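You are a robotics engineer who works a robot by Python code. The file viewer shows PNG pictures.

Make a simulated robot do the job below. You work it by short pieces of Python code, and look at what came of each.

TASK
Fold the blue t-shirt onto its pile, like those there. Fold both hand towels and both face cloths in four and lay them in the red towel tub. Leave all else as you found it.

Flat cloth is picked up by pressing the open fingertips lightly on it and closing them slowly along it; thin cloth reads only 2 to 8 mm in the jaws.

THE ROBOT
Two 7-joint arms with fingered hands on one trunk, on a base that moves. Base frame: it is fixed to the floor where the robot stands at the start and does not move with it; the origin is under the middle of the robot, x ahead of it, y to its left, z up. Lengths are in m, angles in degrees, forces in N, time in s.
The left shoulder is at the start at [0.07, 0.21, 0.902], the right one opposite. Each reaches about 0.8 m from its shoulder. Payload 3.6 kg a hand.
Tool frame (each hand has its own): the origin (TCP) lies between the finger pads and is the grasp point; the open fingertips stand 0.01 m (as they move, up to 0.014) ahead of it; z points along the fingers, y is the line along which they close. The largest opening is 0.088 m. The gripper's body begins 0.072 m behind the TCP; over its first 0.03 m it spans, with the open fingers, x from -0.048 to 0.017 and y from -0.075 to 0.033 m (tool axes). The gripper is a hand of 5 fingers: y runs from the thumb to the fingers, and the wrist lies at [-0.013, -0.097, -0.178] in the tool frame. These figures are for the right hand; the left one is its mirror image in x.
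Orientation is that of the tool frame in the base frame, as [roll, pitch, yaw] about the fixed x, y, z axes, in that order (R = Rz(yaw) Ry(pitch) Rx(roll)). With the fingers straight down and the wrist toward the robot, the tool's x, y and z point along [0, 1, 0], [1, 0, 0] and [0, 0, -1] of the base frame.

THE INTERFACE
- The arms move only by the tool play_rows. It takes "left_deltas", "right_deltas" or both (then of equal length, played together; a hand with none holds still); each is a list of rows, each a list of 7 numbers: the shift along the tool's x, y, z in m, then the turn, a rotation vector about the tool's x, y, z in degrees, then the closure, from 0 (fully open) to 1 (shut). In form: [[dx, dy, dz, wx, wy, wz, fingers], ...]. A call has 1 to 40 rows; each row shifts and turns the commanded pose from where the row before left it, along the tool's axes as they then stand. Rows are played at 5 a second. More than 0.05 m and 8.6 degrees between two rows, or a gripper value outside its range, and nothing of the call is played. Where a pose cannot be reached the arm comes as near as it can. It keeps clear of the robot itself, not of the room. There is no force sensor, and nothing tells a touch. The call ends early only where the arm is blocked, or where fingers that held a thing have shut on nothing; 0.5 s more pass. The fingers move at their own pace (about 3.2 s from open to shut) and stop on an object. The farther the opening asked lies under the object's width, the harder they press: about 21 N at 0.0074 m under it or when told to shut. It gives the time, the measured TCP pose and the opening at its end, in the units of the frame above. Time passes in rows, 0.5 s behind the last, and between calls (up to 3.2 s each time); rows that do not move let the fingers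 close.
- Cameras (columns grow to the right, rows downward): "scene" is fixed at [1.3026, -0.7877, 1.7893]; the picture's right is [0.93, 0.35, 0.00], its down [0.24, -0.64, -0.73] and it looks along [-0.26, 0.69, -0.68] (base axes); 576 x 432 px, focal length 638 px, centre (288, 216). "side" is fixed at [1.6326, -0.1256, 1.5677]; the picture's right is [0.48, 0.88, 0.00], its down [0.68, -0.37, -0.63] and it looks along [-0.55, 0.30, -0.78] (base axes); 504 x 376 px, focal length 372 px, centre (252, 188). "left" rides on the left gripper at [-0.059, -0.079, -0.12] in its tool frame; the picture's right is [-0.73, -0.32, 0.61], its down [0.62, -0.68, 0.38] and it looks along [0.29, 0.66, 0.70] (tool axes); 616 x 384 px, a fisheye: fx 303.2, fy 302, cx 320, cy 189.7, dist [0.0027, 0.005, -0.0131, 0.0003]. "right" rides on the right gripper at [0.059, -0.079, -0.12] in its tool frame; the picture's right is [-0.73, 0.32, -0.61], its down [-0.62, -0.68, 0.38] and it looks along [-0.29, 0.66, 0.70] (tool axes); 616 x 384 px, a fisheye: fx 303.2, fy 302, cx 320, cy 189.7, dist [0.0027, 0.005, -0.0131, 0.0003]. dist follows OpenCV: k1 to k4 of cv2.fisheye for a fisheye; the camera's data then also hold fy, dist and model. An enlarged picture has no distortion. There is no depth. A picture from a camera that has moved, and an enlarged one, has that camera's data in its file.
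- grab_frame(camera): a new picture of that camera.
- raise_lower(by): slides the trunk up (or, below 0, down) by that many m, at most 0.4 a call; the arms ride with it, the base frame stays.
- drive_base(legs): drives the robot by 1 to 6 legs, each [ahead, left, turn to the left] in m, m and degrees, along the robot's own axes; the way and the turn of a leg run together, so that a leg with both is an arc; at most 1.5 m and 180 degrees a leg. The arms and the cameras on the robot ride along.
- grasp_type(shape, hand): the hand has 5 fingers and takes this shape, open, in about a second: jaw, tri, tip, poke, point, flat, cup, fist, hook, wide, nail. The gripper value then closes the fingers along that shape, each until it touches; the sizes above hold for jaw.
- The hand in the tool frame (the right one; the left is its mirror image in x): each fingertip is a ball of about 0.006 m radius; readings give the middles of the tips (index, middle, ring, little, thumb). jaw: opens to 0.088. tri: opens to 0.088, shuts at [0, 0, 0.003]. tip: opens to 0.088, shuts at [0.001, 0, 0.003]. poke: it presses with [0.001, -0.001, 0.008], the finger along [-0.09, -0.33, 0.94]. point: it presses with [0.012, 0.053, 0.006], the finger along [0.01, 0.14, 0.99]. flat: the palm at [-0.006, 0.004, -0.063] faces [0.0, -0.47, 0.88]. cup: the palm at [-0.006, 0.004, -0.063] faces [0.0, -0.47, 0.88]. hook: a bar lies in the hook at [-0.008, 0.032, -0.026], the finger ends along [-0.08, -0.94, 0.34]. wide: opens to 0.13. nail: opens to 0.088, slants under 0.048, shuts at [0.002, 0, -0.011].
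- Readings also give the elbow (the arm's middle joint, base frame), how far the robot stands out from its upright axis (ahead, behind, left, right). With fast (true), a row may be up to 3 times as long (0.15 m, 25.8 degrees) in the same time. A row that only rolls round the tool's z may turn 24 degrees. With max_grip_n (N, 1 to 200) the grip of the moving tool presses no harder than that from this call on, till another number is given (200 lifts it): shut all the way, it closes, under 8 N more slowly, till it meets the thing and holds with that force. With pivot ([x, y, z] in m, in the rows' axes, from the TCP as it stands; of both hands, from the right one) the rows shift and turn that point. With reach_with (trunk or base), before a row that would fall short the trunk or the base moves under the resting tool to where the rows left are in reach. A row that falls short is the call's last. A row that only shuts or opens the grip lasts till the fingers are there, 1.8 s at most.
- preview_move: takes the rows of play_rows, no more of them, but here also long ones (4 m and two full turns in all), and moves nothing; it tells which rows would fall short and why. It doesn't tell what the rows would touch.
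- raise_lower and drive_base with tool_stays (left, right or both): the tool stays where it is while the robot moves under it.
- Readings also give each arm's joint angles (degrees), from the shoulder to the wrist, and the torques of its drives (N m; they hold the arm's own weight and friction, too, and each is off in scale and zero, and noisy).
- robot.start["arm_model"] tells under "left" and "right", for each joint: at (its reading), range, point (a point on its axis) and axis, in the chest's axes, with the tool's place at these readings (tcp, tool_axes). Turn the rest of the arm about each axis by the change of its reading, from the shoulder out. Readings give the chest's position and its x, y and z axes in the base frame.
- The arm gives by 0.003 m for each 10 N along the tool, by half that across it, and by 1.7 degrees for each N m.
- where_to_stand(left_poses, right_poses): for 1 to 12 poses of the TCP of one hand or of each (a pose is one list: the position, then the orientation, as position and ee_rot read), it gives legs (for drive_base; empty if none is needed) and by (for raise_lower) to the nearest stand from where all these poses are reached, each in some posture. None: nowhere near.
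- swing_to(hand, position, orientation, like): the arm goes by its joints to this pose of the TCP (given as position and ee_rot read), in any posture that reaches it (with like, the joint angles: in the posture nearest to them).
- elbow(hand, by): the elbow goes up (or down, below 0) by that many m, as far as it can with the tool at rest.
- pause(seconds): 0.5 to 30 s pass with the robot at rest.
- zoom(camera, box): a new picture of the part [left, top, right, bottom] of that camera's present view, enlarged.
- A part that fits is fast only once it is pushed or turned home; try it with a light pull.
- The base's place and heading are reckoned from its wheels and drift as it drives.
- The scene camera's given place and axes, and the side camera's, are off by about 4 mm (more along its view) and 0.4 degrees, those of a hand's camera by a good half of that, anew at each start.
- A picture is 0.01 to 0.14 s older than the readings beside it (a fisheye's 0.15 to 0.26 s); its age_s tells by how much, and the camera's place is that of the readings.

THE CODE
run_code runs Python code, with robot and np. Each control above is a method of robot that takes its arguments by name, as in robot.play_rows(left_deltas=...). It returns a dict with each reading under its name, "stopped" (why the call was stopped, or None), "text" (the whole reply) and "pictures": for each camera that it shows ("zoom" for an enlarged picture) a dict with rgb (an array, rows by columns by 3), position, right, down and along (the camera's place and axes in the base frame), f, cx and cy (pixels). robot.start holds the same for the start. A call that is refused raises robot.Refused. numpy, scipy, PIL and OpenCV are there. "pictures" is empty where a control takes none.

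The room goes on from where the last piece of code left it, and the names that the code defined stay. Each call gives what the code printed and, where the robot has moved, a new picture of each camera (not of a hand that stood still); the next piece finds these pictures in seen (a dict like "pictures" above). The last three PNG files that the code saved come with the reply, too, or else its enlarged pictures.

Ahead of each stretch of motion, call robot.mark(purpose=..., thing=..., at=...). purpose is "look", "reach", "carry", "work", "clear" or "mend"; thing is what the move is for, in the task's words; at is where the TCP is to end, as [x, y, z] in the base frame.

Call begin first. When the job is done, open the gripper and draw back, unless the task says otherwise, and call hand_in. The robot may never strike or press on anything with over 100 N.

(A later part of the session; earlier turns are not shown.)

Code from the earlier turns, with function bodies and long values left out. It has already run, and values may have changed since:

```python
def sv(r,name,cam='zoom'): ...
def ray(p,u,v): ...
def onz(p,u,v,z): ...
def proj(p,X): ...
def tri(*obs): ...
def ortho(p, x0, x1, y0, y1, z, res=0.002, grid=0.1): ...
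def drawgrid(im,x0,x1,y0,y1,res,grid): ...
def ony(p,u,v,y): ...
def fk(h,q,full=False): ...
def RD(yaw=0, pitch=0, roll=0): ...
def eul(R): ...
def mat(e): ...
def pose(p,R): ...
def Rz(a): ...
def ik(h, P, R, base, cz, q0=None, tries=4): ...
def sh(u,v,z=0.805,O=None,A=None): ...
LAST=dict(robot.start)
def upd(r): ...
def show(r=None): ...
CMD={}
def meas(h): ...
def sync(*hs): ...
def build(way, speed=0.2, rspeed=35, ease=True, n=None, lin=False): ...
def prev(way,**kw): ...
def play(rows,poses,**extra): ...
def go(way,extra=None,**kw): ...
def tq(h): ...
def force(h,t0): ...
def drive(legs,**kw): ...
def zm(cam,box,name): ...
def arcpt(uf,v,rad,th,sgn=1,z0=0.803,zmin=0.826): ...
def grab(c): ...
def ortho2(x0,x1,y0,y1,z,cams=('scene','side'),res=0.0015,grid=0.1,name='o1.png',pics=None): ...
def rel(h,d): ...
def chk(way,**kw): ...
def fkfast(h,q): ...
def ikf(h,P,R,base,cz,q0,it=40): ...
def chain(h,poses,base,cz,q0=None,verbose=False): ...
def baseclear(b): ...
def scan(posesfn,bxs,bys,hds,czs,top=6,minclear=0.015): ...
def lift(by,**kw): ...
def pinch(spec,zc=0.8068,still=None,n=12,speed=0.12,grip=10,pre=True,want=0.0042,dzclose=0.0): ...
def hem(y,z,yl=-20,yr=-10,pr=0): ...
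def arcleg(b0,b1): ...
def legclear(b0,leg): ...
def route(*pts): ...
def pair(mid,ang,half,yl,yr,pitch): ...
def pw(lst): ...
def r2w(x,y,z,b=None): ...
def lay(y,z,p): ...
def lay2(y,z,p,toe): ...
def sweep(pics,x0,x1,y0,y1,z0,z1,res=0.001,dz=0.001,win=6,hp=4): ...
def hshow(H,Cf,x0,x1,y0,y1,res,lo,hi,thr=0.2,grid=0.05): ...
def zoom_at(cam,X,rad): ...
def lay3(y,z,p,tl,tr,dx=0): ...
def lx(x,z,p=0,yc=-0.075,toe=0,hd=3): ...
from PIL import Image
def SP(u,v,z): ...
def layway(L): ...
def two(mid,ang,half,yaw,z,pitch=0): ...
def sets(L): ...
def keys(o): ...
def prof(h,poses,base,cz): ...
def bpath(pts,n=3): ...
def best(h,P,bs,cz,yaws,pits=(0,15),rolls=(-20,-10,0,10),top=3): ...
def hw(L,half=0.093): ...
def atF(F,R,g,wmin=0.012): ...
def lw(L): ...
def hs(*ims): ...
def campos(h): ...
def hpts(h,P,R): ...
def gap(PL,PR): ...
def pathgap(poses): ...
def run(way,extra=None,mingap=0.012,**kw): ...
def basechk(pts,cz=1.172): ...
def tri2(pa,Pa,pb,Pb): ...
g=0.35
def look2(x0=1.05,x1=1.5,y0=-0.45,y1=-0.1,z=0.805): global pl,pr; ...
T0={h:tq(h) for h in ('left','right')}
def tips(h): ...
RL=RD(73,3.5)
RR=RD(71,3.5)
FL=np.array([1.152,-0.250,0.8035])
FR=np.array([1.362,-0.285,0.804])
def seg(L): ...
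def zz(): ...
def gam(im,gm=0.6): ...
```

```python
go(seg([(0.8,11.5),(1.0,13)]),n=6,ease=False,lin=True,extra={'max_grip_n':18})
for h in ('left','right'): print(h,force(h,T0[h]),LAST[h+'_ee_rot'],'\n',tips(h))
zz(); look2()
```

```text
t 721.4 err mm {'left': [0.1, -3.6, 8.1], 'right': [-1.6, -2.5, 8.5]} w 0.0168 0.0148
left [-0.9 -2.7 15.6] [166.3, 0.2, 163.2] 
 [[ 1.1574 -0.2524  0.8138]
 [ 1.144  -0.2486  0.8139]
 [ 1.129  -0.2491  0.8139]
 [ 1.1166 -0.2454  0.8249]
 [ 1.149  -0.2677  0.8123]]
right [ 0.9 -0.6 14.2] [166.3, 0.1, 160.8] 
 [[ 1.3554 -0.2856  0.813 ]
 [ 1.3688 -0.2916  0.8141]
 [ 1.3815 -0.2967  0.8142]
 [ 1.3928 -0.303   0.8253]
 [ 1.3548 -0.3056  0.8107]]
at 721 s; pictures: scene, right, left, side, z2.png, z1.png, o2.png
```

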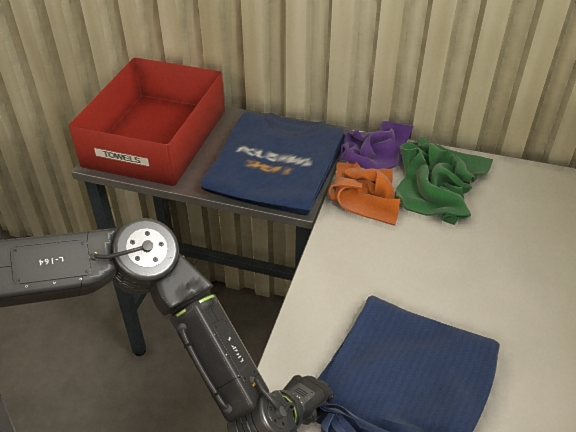

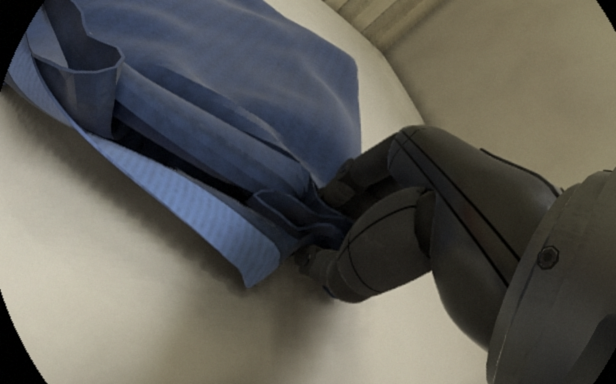

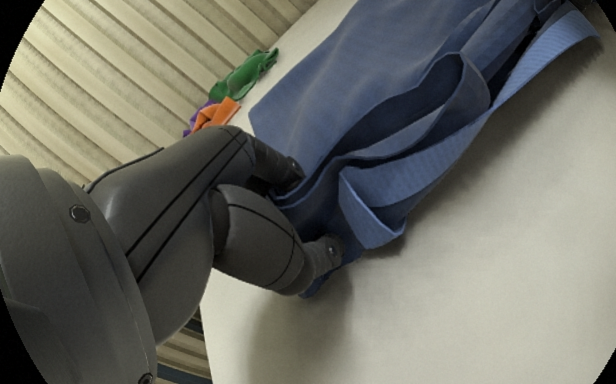

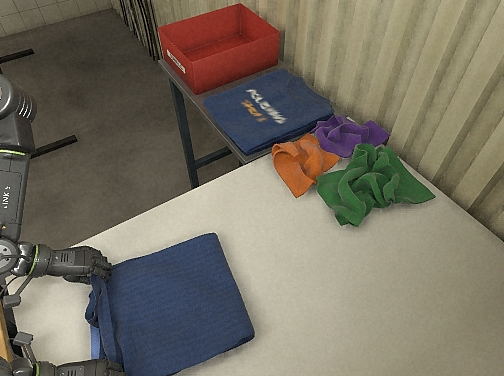

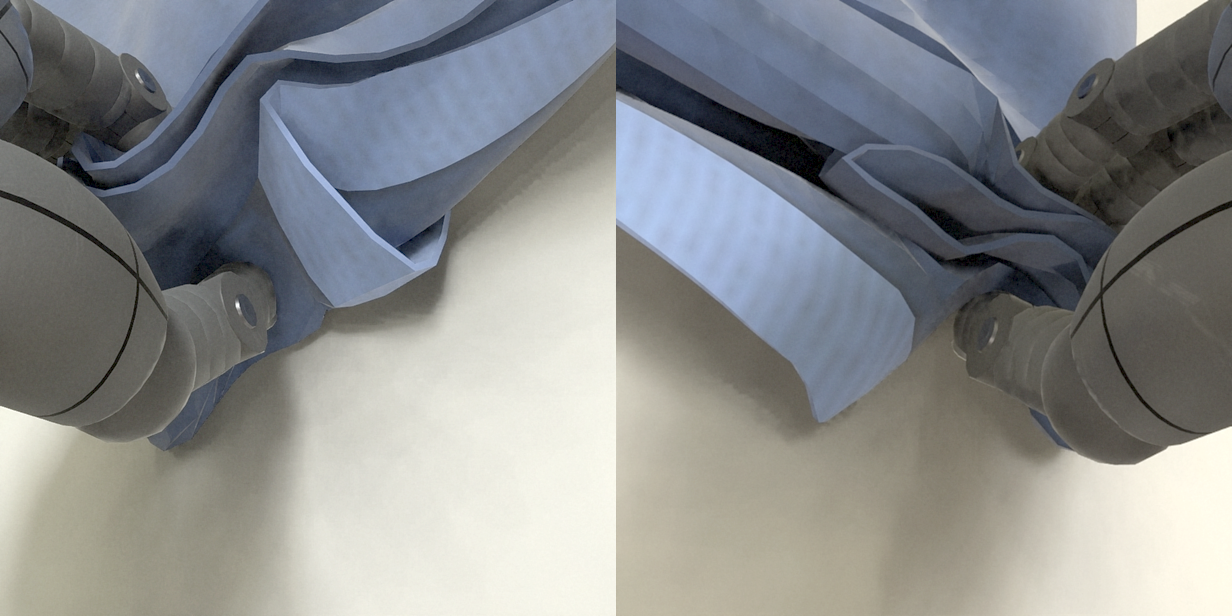

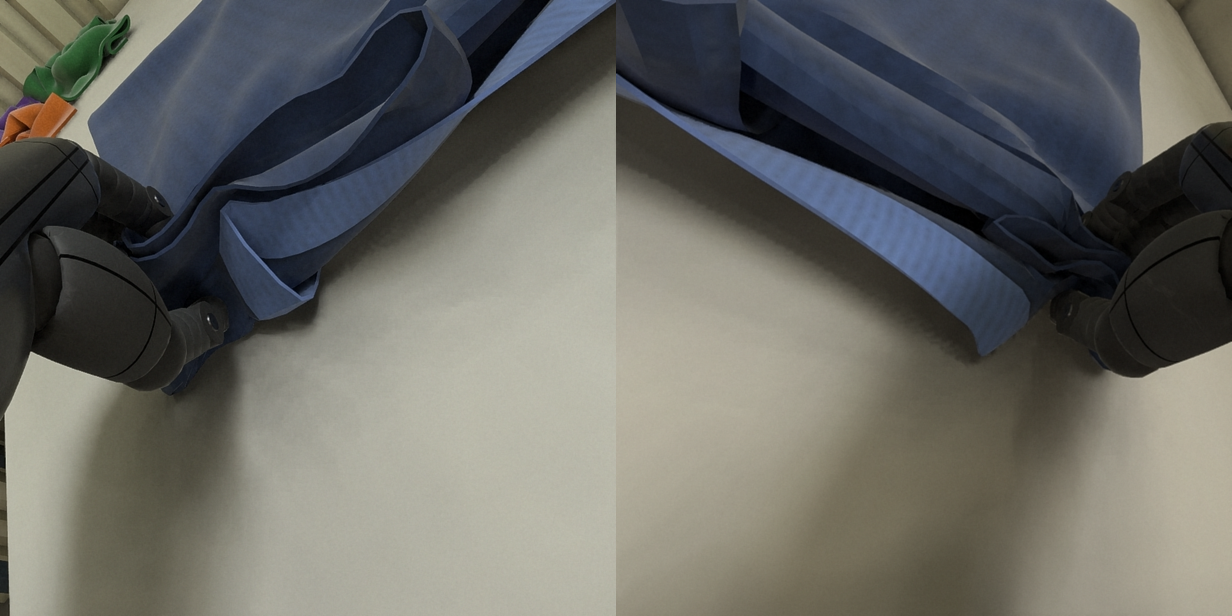

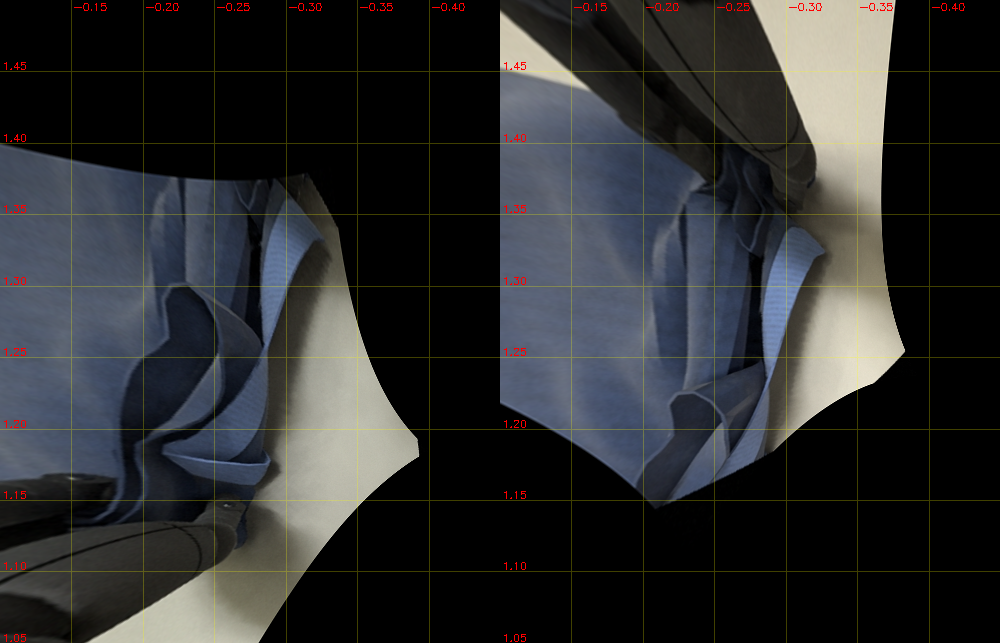

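```python
robot.mark(purpose='carry',thing='blue t-shirt',at=[1.258,-0.265,0.87])
pL=CMD['left'][0].copy(); pR=CMD['right'][0].copy(); print(pL,pR)
d=np.array([0.001,0.008,0])
run({'left':[(pL,None,1),(np.r_[pL[:2],0.83],None,1),(np.r_[(pL+d)[:2],0.87],RD(73,13),1)],'right':[(pR,None,1),(np.r_[pR[:2],0.83],None,1),(np.r_[(pR+d)[:2]+[-0.002,0],0.87],RD(71,13),1)]},speed=0.06)
zz(); look2()
```

```text
[ 1.1484 -0.2618  0.8037] [ 1.358  -0.2967  0.8042]
t 723.7 err mm {'left': [0.6, -1.7, 0.4], 'right': [-0.5, -1.8, -0.2]} w 0.0097 0.0059
at 726 s; pictures: scene, right, left, side, z2.png, z1.png, o2.png
```

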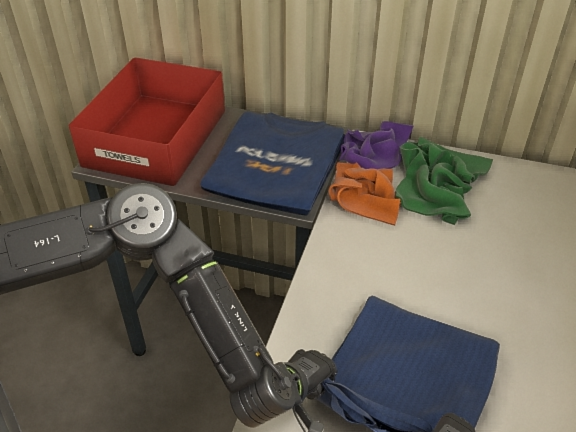

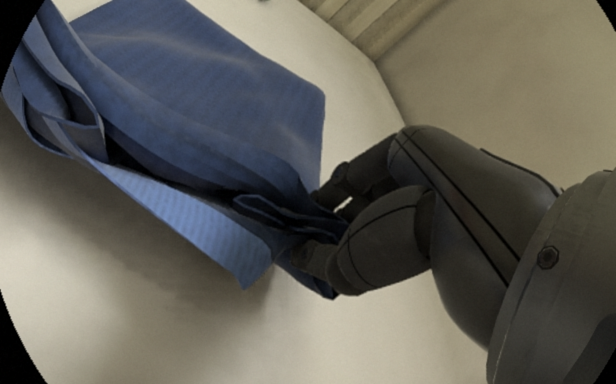

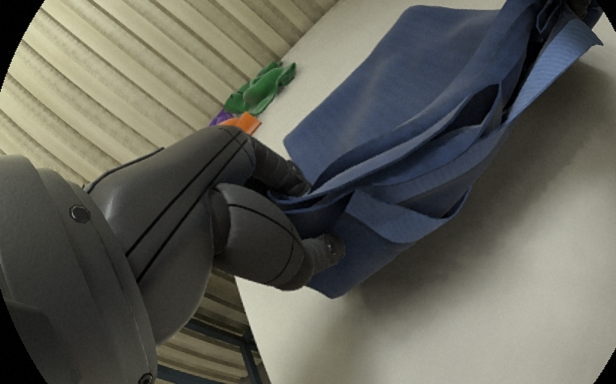

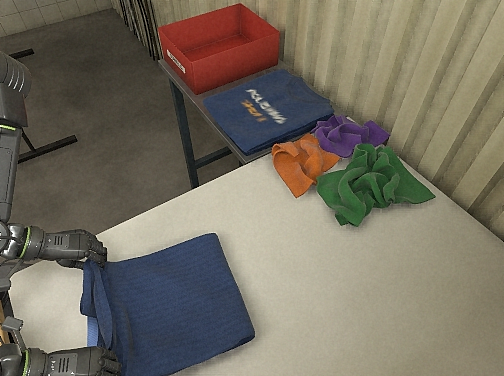

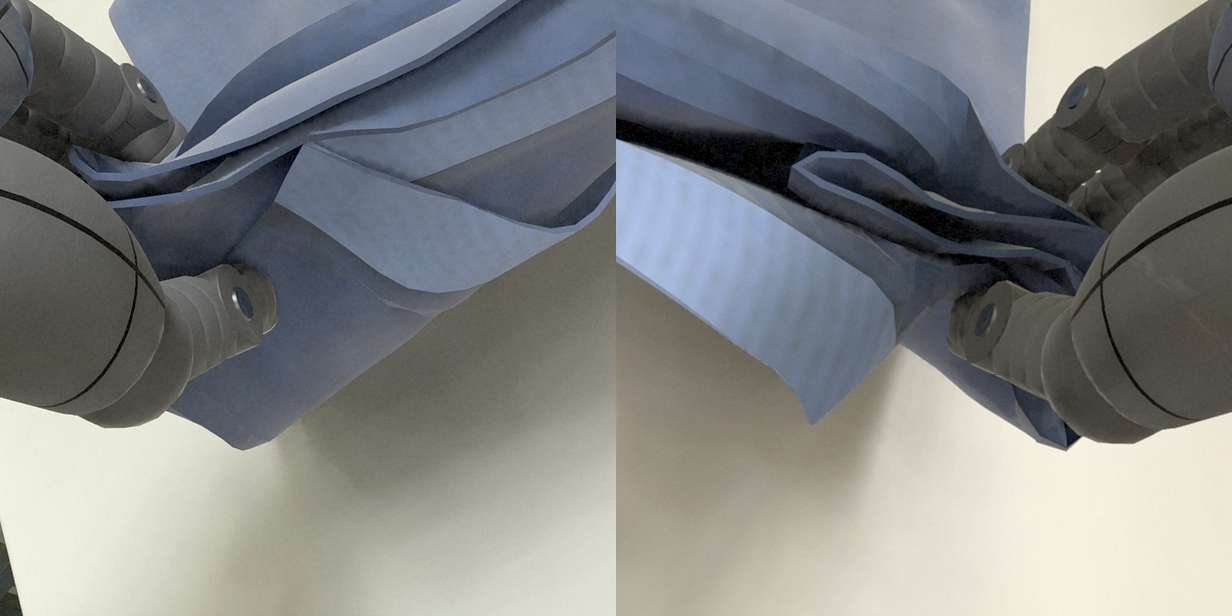

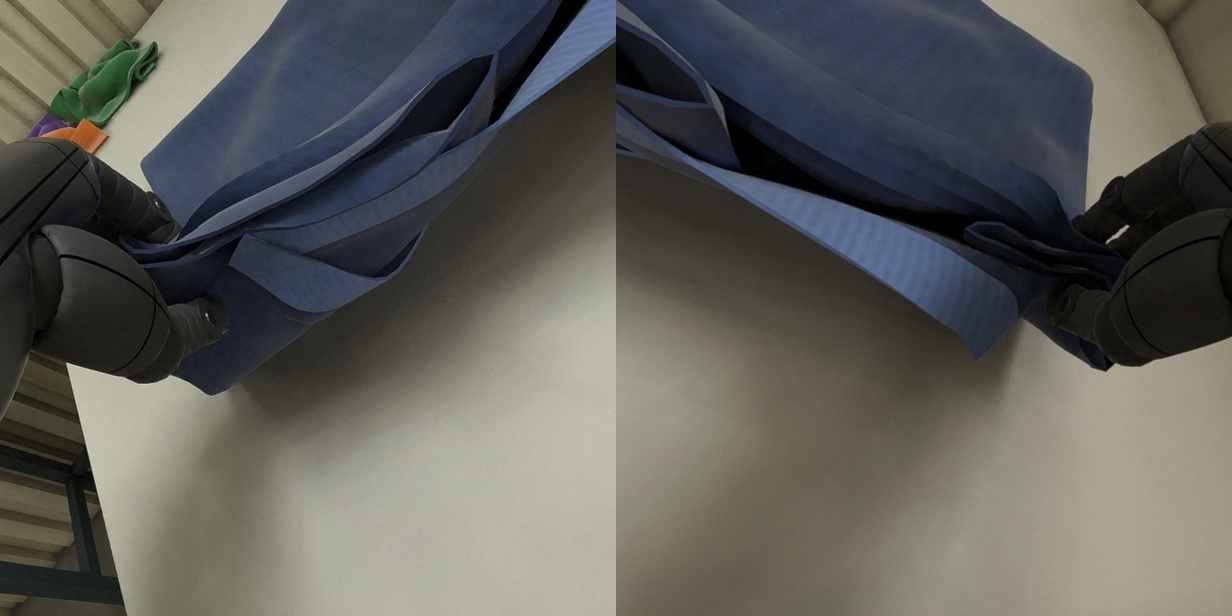

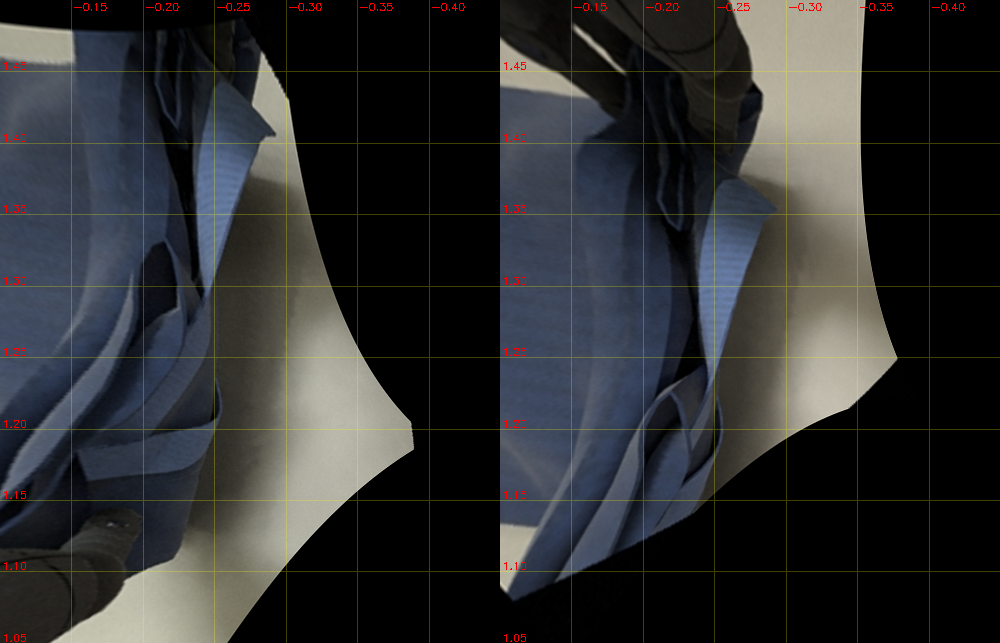

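```python
a=robot.zoom(camera='right',box=[250,200,360,310])['pictures']['zoom']; b=robot.zoom(camera='left',box=[500,0,616,116])['pictures']['zoom']
Image.fromarray(np.hstack([gam(a['rgb'],0.5),gam(b['rgb'],0.5)])).save('z2.png')
c=robot.zoom(camera='side',box=[50,300,150,376])['pictures']['zoom']; Image.fromarray(gam(c['rgb'],0.6)).save('z3.png')
for h in ('left','right'): print(LAST[h+'_width'],LAST[h+'_fingertips'])
```

```text
0.0097 [[-0.0043, 0.0132, 0.0032], [0.0094, 0.0125, 0.0012], [0.0224, 0.0077, 0.0008], [0.0361, 0.0096, -0.0101], [-0.0003, -0.0005, -0.0002]]
0.0059 [[0.0054, 0.0112, 0.0046], [-0.0095, 0.0102, 0.003], [-0.0229, 0.0066, 0.0019], [-0.0362, 0.0058, -0.0098], [0.0002, -0.0063, 0.0005]]
at 728 s; pictures: z2.png, z3.png
```

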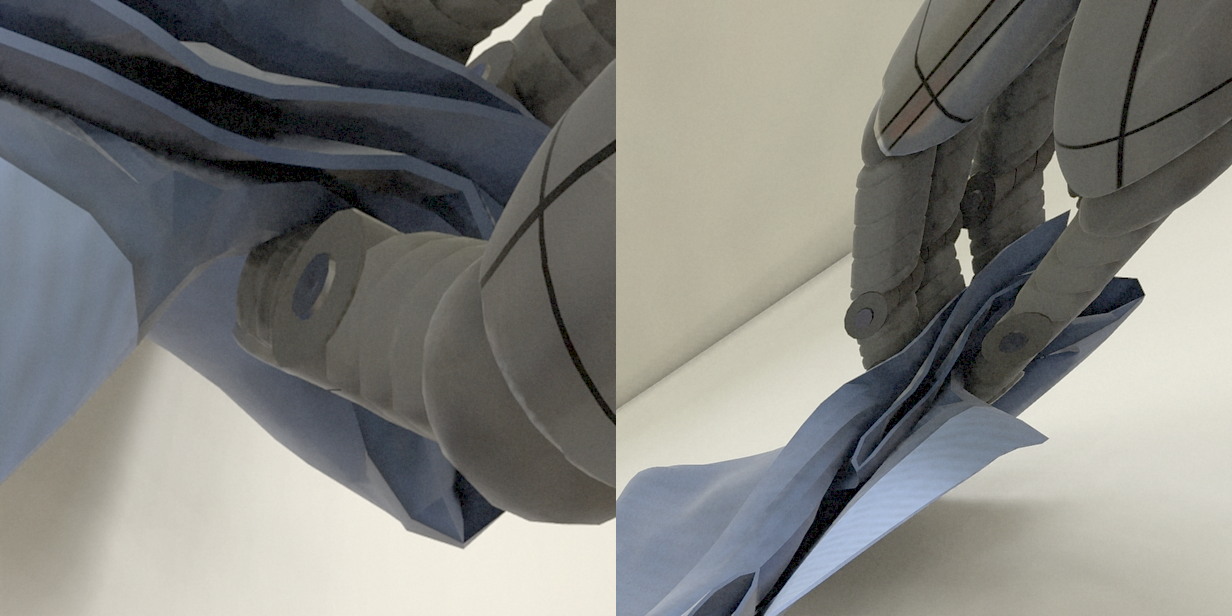

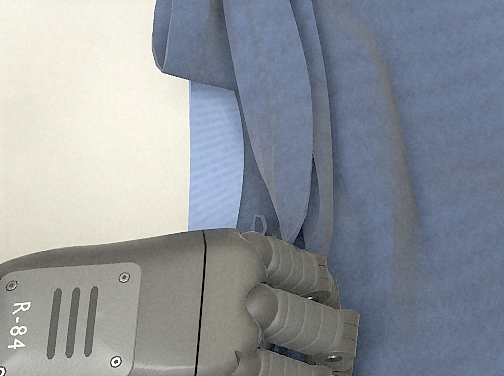

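```python
robot.mark(purpose='mend',thing='blue t-shirt',at=[1.364,-0.283,0.81])
def atT(T,R,g,wmin=0.006):
    w=max(0.088*(1-g),wmin); return np.array(T)-R@np.array([0,-(w/2+0.006),0.003])
TR=np.array([1.3535,-0.3075,0.8095])
R1=RD(73,15)
run({'left':[(np.r_[pL[:2],0.835],None,1)],'right':[(atT(TR,R1,1),R1,1)]},n=6)
R2=RD(73,23)
run({'right':[(atT(TR,R2,0.56),R2,0.56)]},n=7,ease=False)
print(tips('right'))
T0={h:tq(h) for h in ('left','right')}
zz(); look2()
```

```text
t 729.4 err mm {'left': [-0.1, -1.6, 0.1], 'right': [-0.2, -1.7, 2.5]} w 0.0097 0.0043
t 731.3 err mm {'right': [-0.1, -1.3, 0.2]} w 0.0097 0.0374
[[ 1.3624 -0.263   0.8299]
 [ 1.3759 -0.2657  0.8305]
 [ 1.3891 -0.271   0.8321]
 [ 1.4005 -0.2776  0.842 ]
 [ 1.3538 -0.3099  0.8093]]
at 731 s; pictures: scene, right, left, side, z2.png, z1.png, o2.png
```

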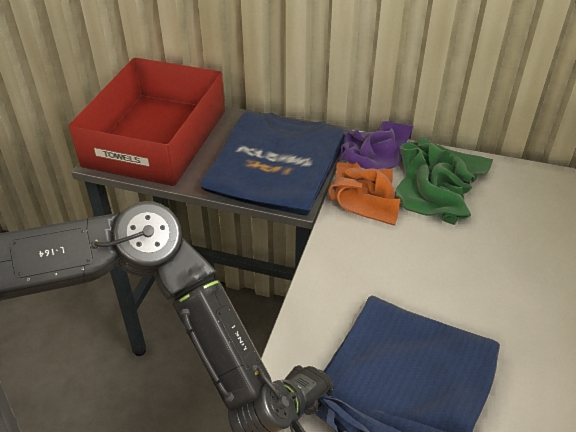

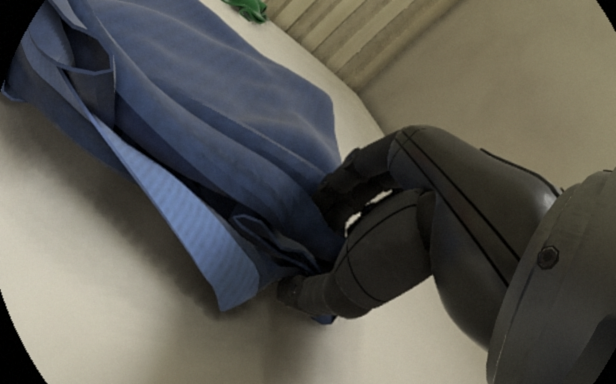

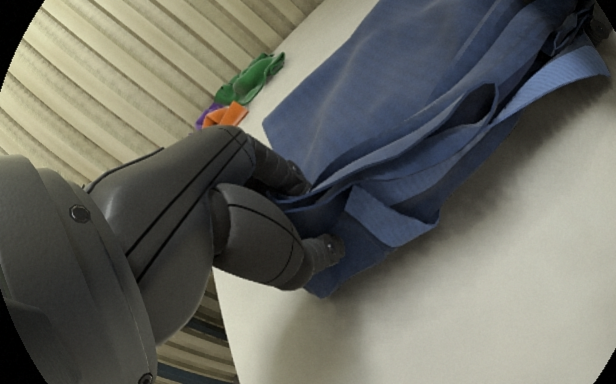

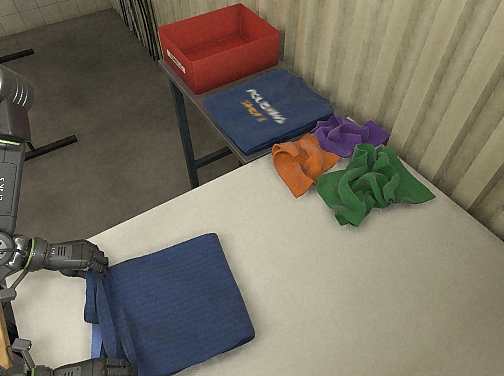

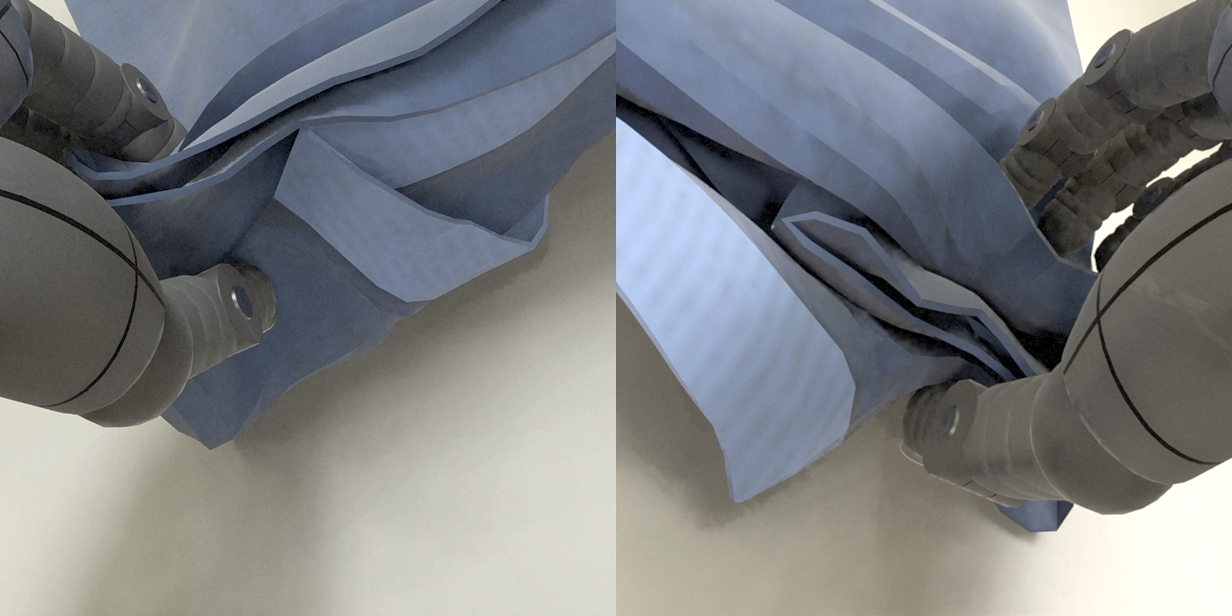

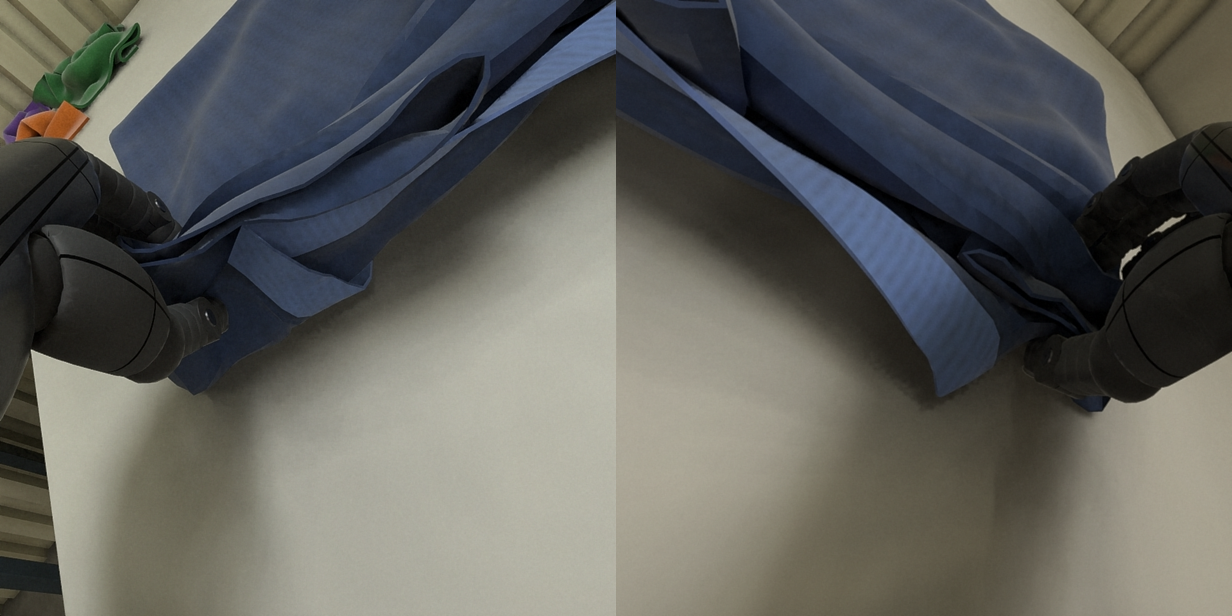

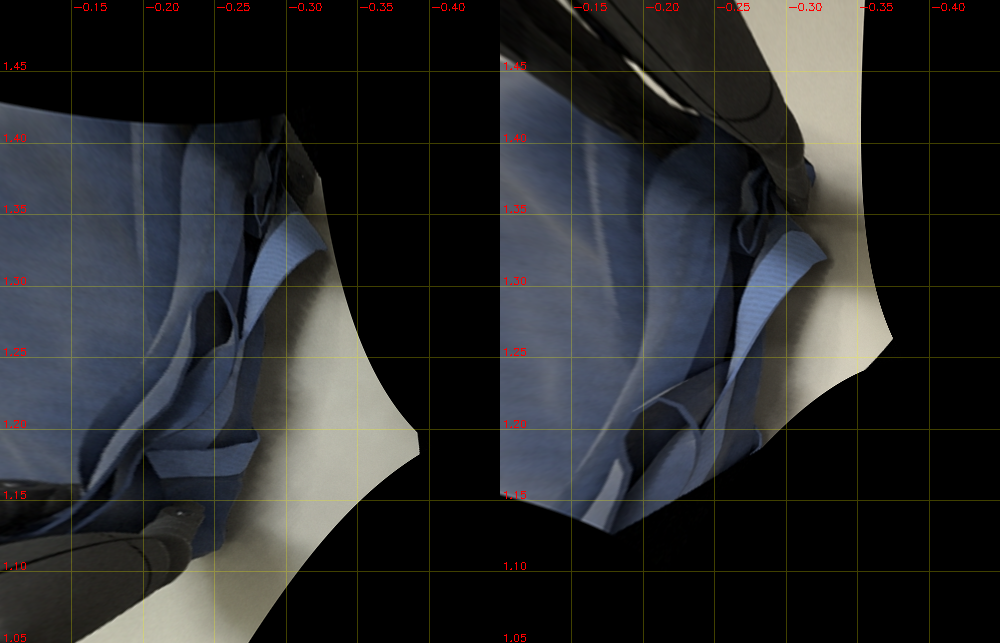

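```python
R3=RD(73,18); g=0.46
FR=np.array([1.371,-0.2515,0.8035])
run({'right':[(atT(TR,R3,g),R3,g),(atF(FR,RD(73,4.5),g),RD(73,4.5),g)]},n=6,ease=False)
print(force('right',T0['right']),LAST['right_ee_rot'],tips('right'))
w={'right':[(atF(FR,RD(73,pt),gg),RD(73,pt),gg) for gg,pt in [(0.57,6.3),(0.68,8.2),(0.8,11),(1.0,13)]]}
go(w,n=11,ease=False,lin=True,extra={'max_grip_n':18})
print(force('right',T0['right']),LAST['right_ee_rot'],tips('right'))
zz(); look2()
```

```text
t 733.2 err mm {'right': [-0.2, -0.1, 9.1]} w 0.0097 0.0468
[-4.2 -8.6 22.9] [174.6, -0.2, 163.3] [[ 1.3656 -0.2511  0.8131]
 [ 1.3787 -0.2563  0.8131]
 [ 1.3931 -0.2593  0.8165]
 [ 1.4061 -0.2615  0.8257]
 [ 1.353  -0.3098  0.809 ]]
t 736.1 err mm {'right': [-0.3, -1.5, 9.6]} w 0.0097 0.014
[ -5.  -13.3  24.1] [166.5, -0.4, 163.2] [[ 1.366  -0.2511  0.813 ]
 [ 1.3791 -0.2566  0.8133]
 [ 1.3933 -0.262   0.8138]
 [ 1.4035 -0.2677  0.8258]
 [ 1.3634 -0.2711  0.812 ]]
at 736 s; pictures: scene, right, side, z2.png, z1.png, o2.png
```

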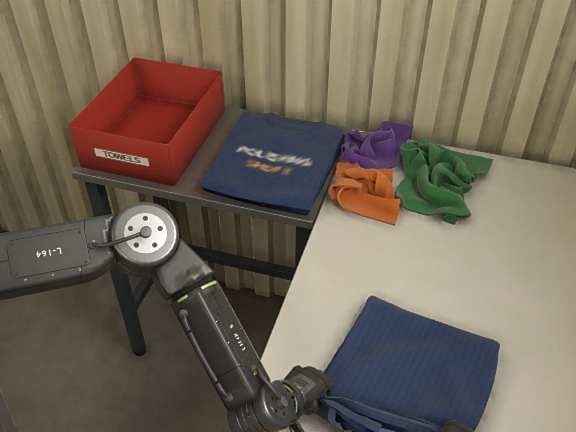

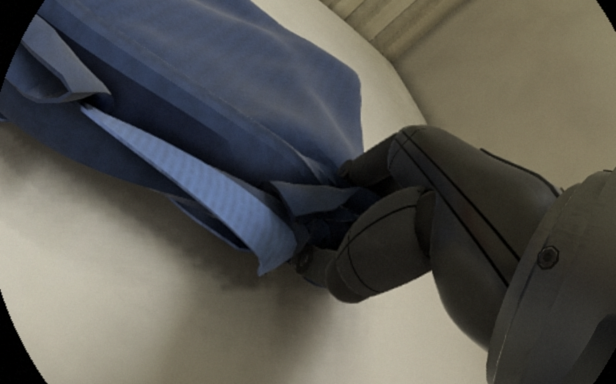

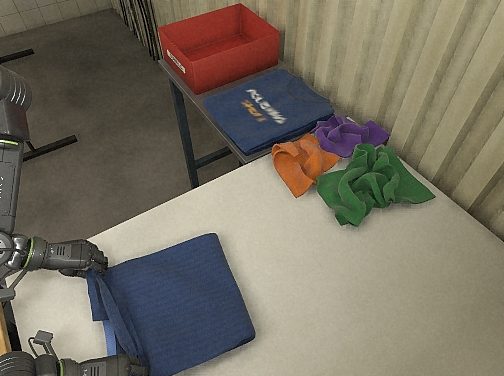

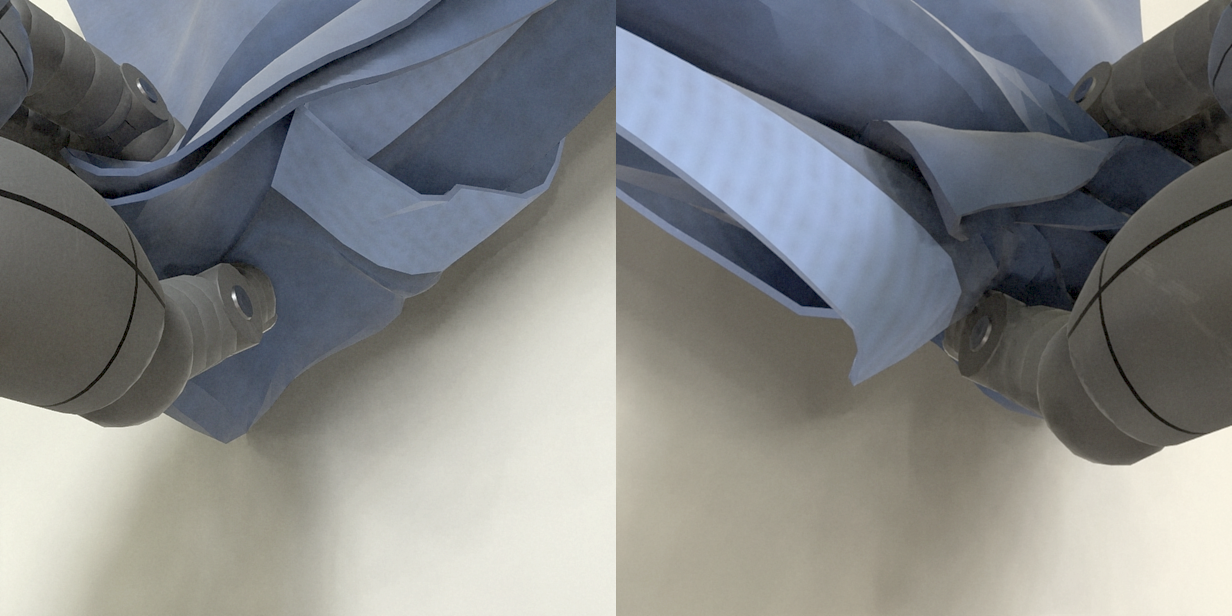

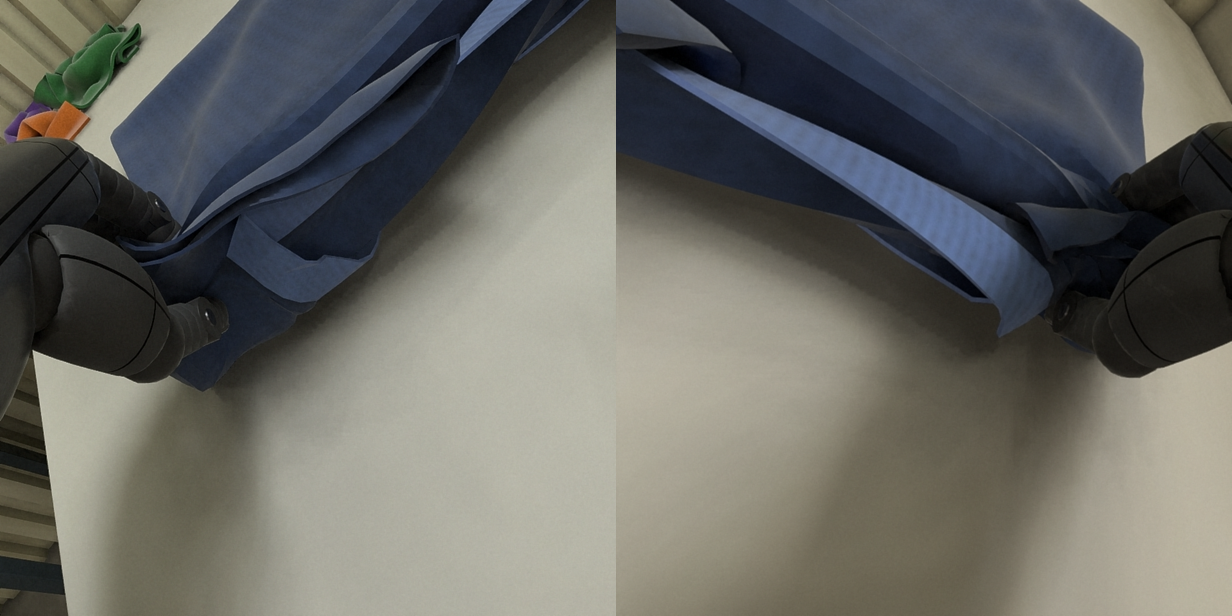

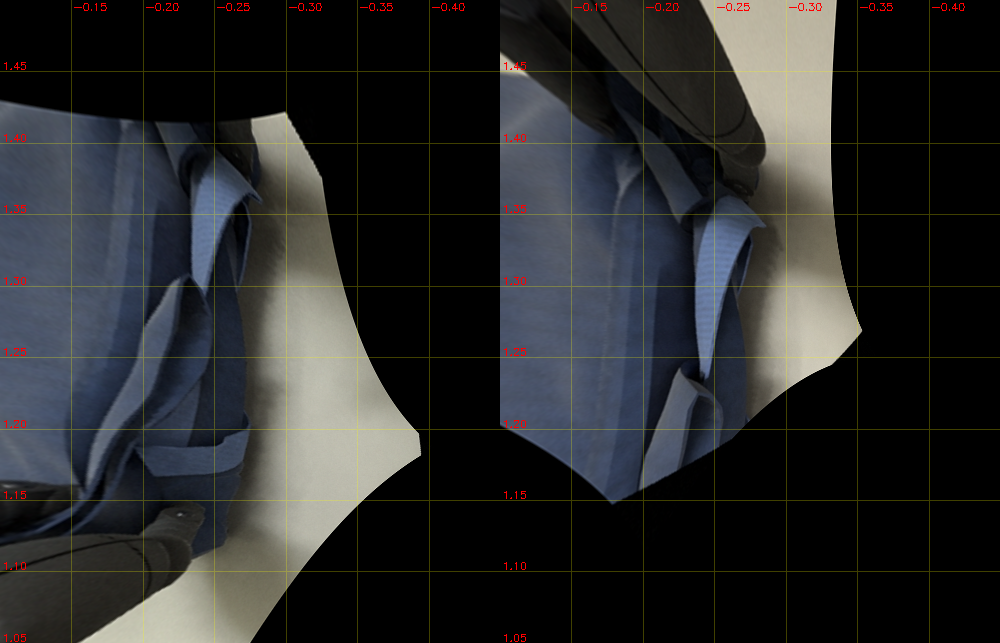

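```python
robot.mark(purpose='carry',thing='blue t-shirt',at=[1.26,-0.235,0.93])
pR=CMD['right'][0].copy()
run({'left':[(np.r_[pL[:2],0.845],None,1),((1.152,-0.245,0.89),RD(73,13),1),((1.156,-0.225,0.94),RD(73,13),1)],
     'right':[(np.r_[pR[:2],0.835],None,1),((1.367,-0.258,0.878),RD(72,13),1),((1.368,-0.245,0.925),RD(71,13),1)]},speed=0.09)
zz()
for h in ('left','right'): print(LAST[h+'_width'],LAST[h+'_fingertips'])
a=robot.zoom(camera='right',box=[240,170,380,310])['pictures']['zoom']; b=robot.zoom(camera='left',box=[490,0,616,126])['pictures']['zoom']
Image.fromarray(np.hstack([gam(a['rgb'],0.5),gam(b['rgb'],0.5)])).save('z3.png')
```

```text
t 739.0 err mm {'left': [0.6, -1.1, -0.1], 'right': [-0.1, -1.1, 0.1]} w 0.0097 0.0055
0.0097 [[-0.0043, 0.0132, 0.0032], [0.0094, 0.0125, 0.0012], [0.0224, 0.0077, 0.0008], [0.0361, 0.0096, -0.0101], [0.001, -0.0013, 0.0008]]
0.0055 [[0.0046, 0.0103, 0.0042], [-0.0087, 0.0083, 0.0029], [-0.0243, 0.0062, 0.0004], [-0.0354, 0.005, -0.0101], [0.0011, -0.0064, 0.0012]]
at 740 s; pictures: scene, right, left, side, z2.png, z3.png
```

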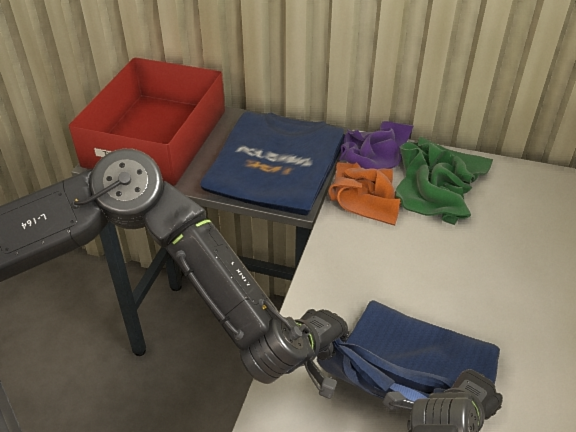

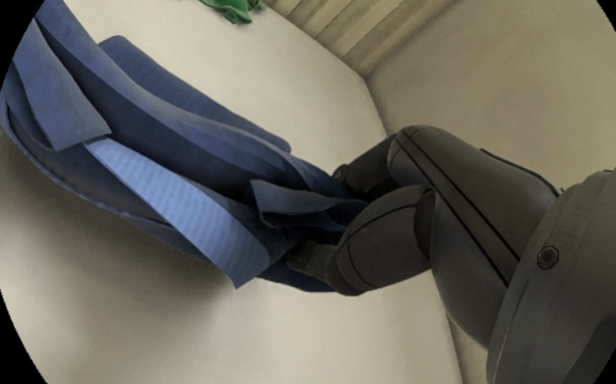

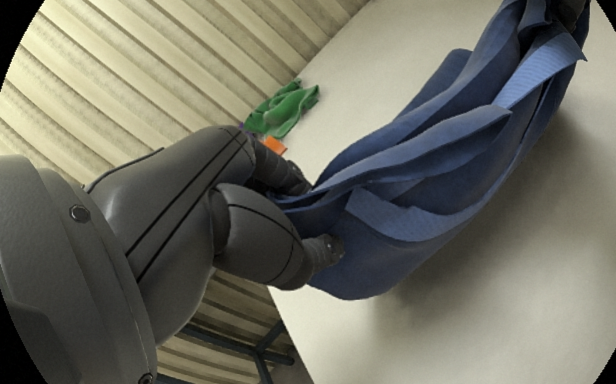

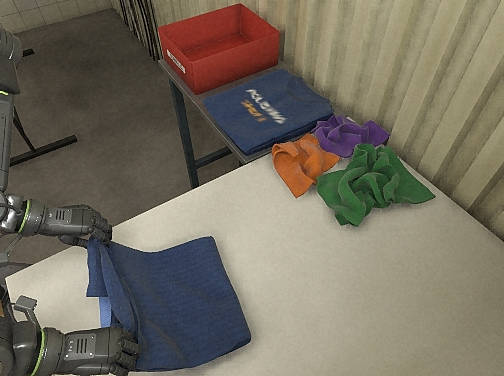

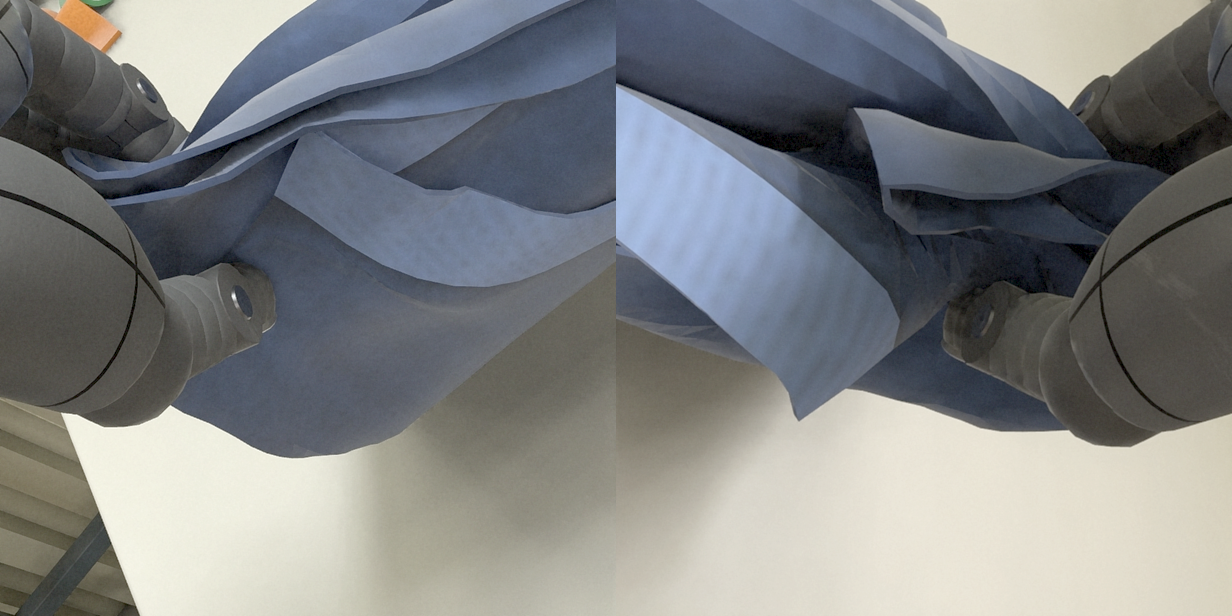

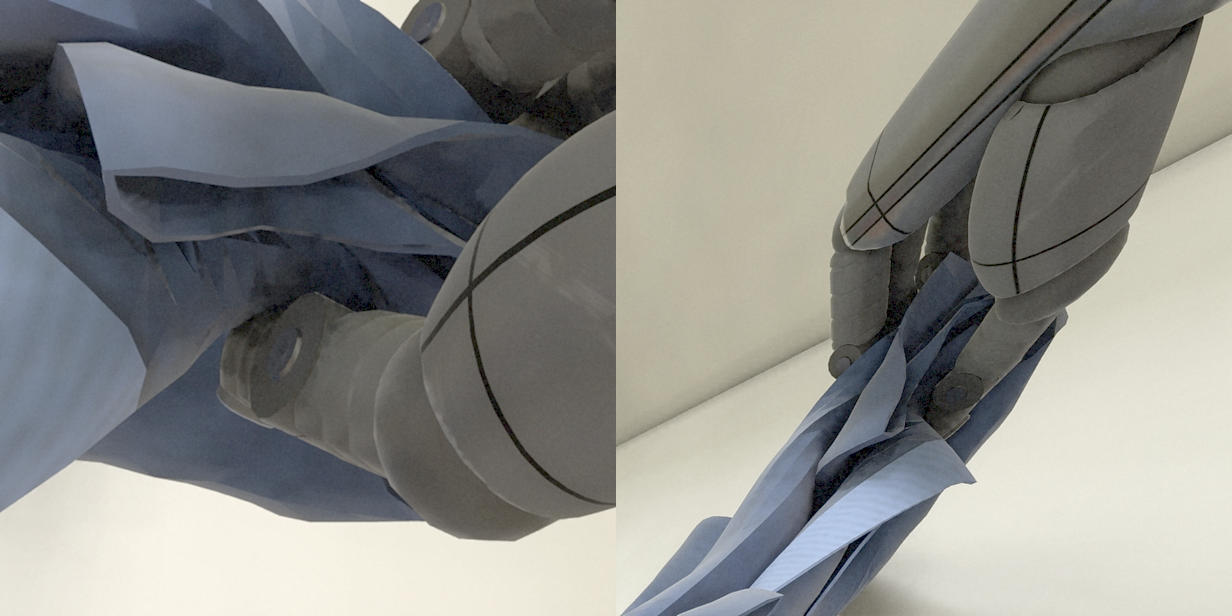

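```python
def hw2(L,half=0.107,dzR=-0.015,toe=(-10,-11)):
    w={'left':[],'right':[]}
    for mid,ang,z,pt in L:
        T=two(mid,ang,half,0,z)
        w['left'].append((T['left'][0],RD(ang+toe[0],pt),None)); w['right'].append((T['right'][0]+[0,0,dzR],RD(ang+toe[1],pt),None))
    return w
b=LAST['robot x, y, heading']; print(b)
def rel2base(a,l,b=None):
    b=b or LAST['robot x, y, heading']; t=np.radians(b[2]); return np.array([b[0]+a*np.cos(t)-l*np.sin(t),b[1]+a*np.sin(t)+l*np.cos(t)])
m=rel2base(0.47,-0.10); print(m)
Lw=[((1.258,-0.2),83,1.02,17),((1.245,-0.19),80,1.11,23),((1.2,-0.25),70,1.16,25),(m,61,1.17,22)]
w=hw2(Lw)
for h in w: print(h,prof(h,[(p,R) for p,R,_ in w[h]],b,1.172))
ok,rows,poses=chk(w,speed=0.13); print(ok,len(rows['left']),np.round(pathgap(poses),3))
w2=hw2([((0.845,0.27),95,1.17,22),((0.84,0.2),95,1.11,15),((0.83,0.3),95,1.02,13),((0.82,0.45),95,0.86,13)])
for h in w2: print(h,prof(h,[(p,R) for p,R,_ in w2[h]],[0.72,-0.2,88],1.172))
route([0.70,-0.58,75],[0.715,-0.2,88])
```

```text
[0.7824, -0.6602, 54.1]
[ 1.139  -0.3381]
left [12, 13, 16, 16]
right [26, 36, 27, 8]
True 18 [0.051 0.051 0.052 0.052 0.052 0.052 0.052 0.052 0.052 0.052 0.051 0.051
 0.051 0.052 0.052 0.052 0.052 0.052]
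left [17, 7, 17, 28]
right [9, -18, 15, 14]
leg [ 0.037  0.109 20.9  ] clear 0.035
leg [ 0.379  0.041 13.   ] clear 0.038
at 740 s; pictures: scene, side
```

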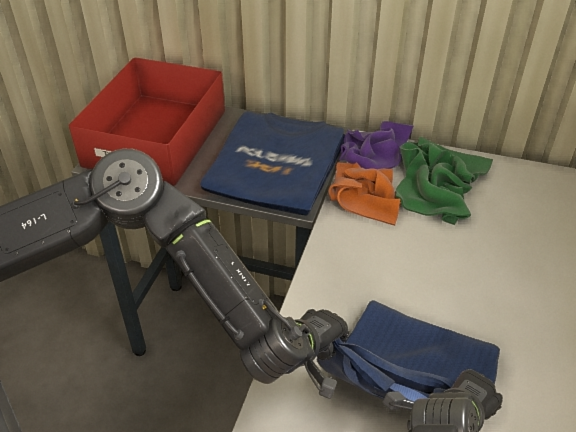

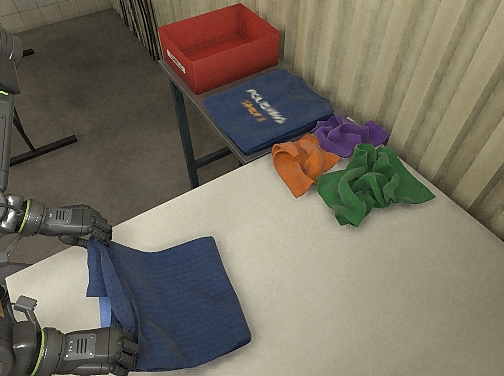

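```python
import itertools
res=[]
for bx,by,hd,cz in itertools.product([0.715],[-0.28,-0.24,-0.2],[82,88,94],[1.172,1.24]):
  for p0,p1 in [(15,22),(5,22),(25,25)]:
    w2=hw2([((0.845,0.19),95,1.13,p0),((0.84,0.2),95,1.09,p0),((0.83,0.3),95,1.0,(p0+p1)/2),((0.82,0.45),95,0.86,p1),((0.815,0.50),95,0.86,p1+5)])
    pr_=[prof(h,[(p,R) for p,R,_ in w2[h]],[bx,by,hd],cz) for h in w2]
    res.append((min(map(min,pr_)),bx,by,hd,cz,p0,p1,pr_))
res.sort(key=lambda r:-r[0])
for r in res[:10]: print(r)
for r in [r for r in res if r[4]==1.172][:5]: print(r)
```

```text
(4, 0.715, -0.24, 82, 1.172, 15, 22, [[10, 8, 12, 27, 35], [8, 8, 16, 4, 4]])
(4, 0.715, -0.24, 82, 1.172, 5, 22, [[16, 14, 15, 27, 35], [15, 14, 22, 4, 4]])
(0, 0.715, -0.28, 88, 1.172, 25, 25, [[15, 14, 13, 34, 14], [5, 6, 5, 0, 1]])
(-5, 0.715, -0.28, 88, 1.172, 15, 22, [[19, 19, 18, 33, 12], [11, 11, 16, 8, -5]])
(-5, 0.715, -0.28, 88, 1.172, 5, 22, [[20, 21, 20, 33, 12], [13, 15, 23, 8, -5]])
(-5, 0.715, -0.24, 88, 1.172, 15, 22, [[15, 13, 15, 31, 34], [3, 3, 14, 1, -5]])
(-5, 0.715, -0.24, 88, 1.172, 5, 22, [[19, 19, 18, 31, 34], [9, 10, 19, 1, -5]])
(-7, 0.715, -0.28, 94, 1.172, 15, 22, [[21, 21, 20, 22, -7], [6, 7, 15, 3, 1]])
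(-7, 0.715, -0.28, 94, 1.172, 5, 22, [[22, 23, 22, 22, -7], [7, 9, 20, 3, 1]])
(-8, 0.715, -0.24, 82, 1.172, 25, 25, [[5, 4, 7, 26, 34], [1, 2, 5, -5, -8]])
(4, 0.715, -0.24, 82, 1.172, 15, 22, [[10, 8, 12, 27, 35], [8, 8, 16, 4, 4]])
(4, 0.715, -0.24, 82, 1.172, 5, 22, [[16, 14, 15, 27, 35], [15, 14, 22, 4, 4]])
(0, 0.715, -0.28, 88, 1.172, 25, 25, [[15, 14, 13, 34, 14], [5, 6, 5, 0, 1]])
(-5, 0.715, -0.28, 88, 1.172, 15, 22, [[19, 19, 18, 33, 12], [11, 11, 16, 8, -5]])
(-5, 0.715, -0.28, 88, 1.172, 5, 22, [[20, 21, 20, 33, 12], [13, 15, 23, 8, -5]])
at 740 s; pictures: none, as the robot has not moved
```

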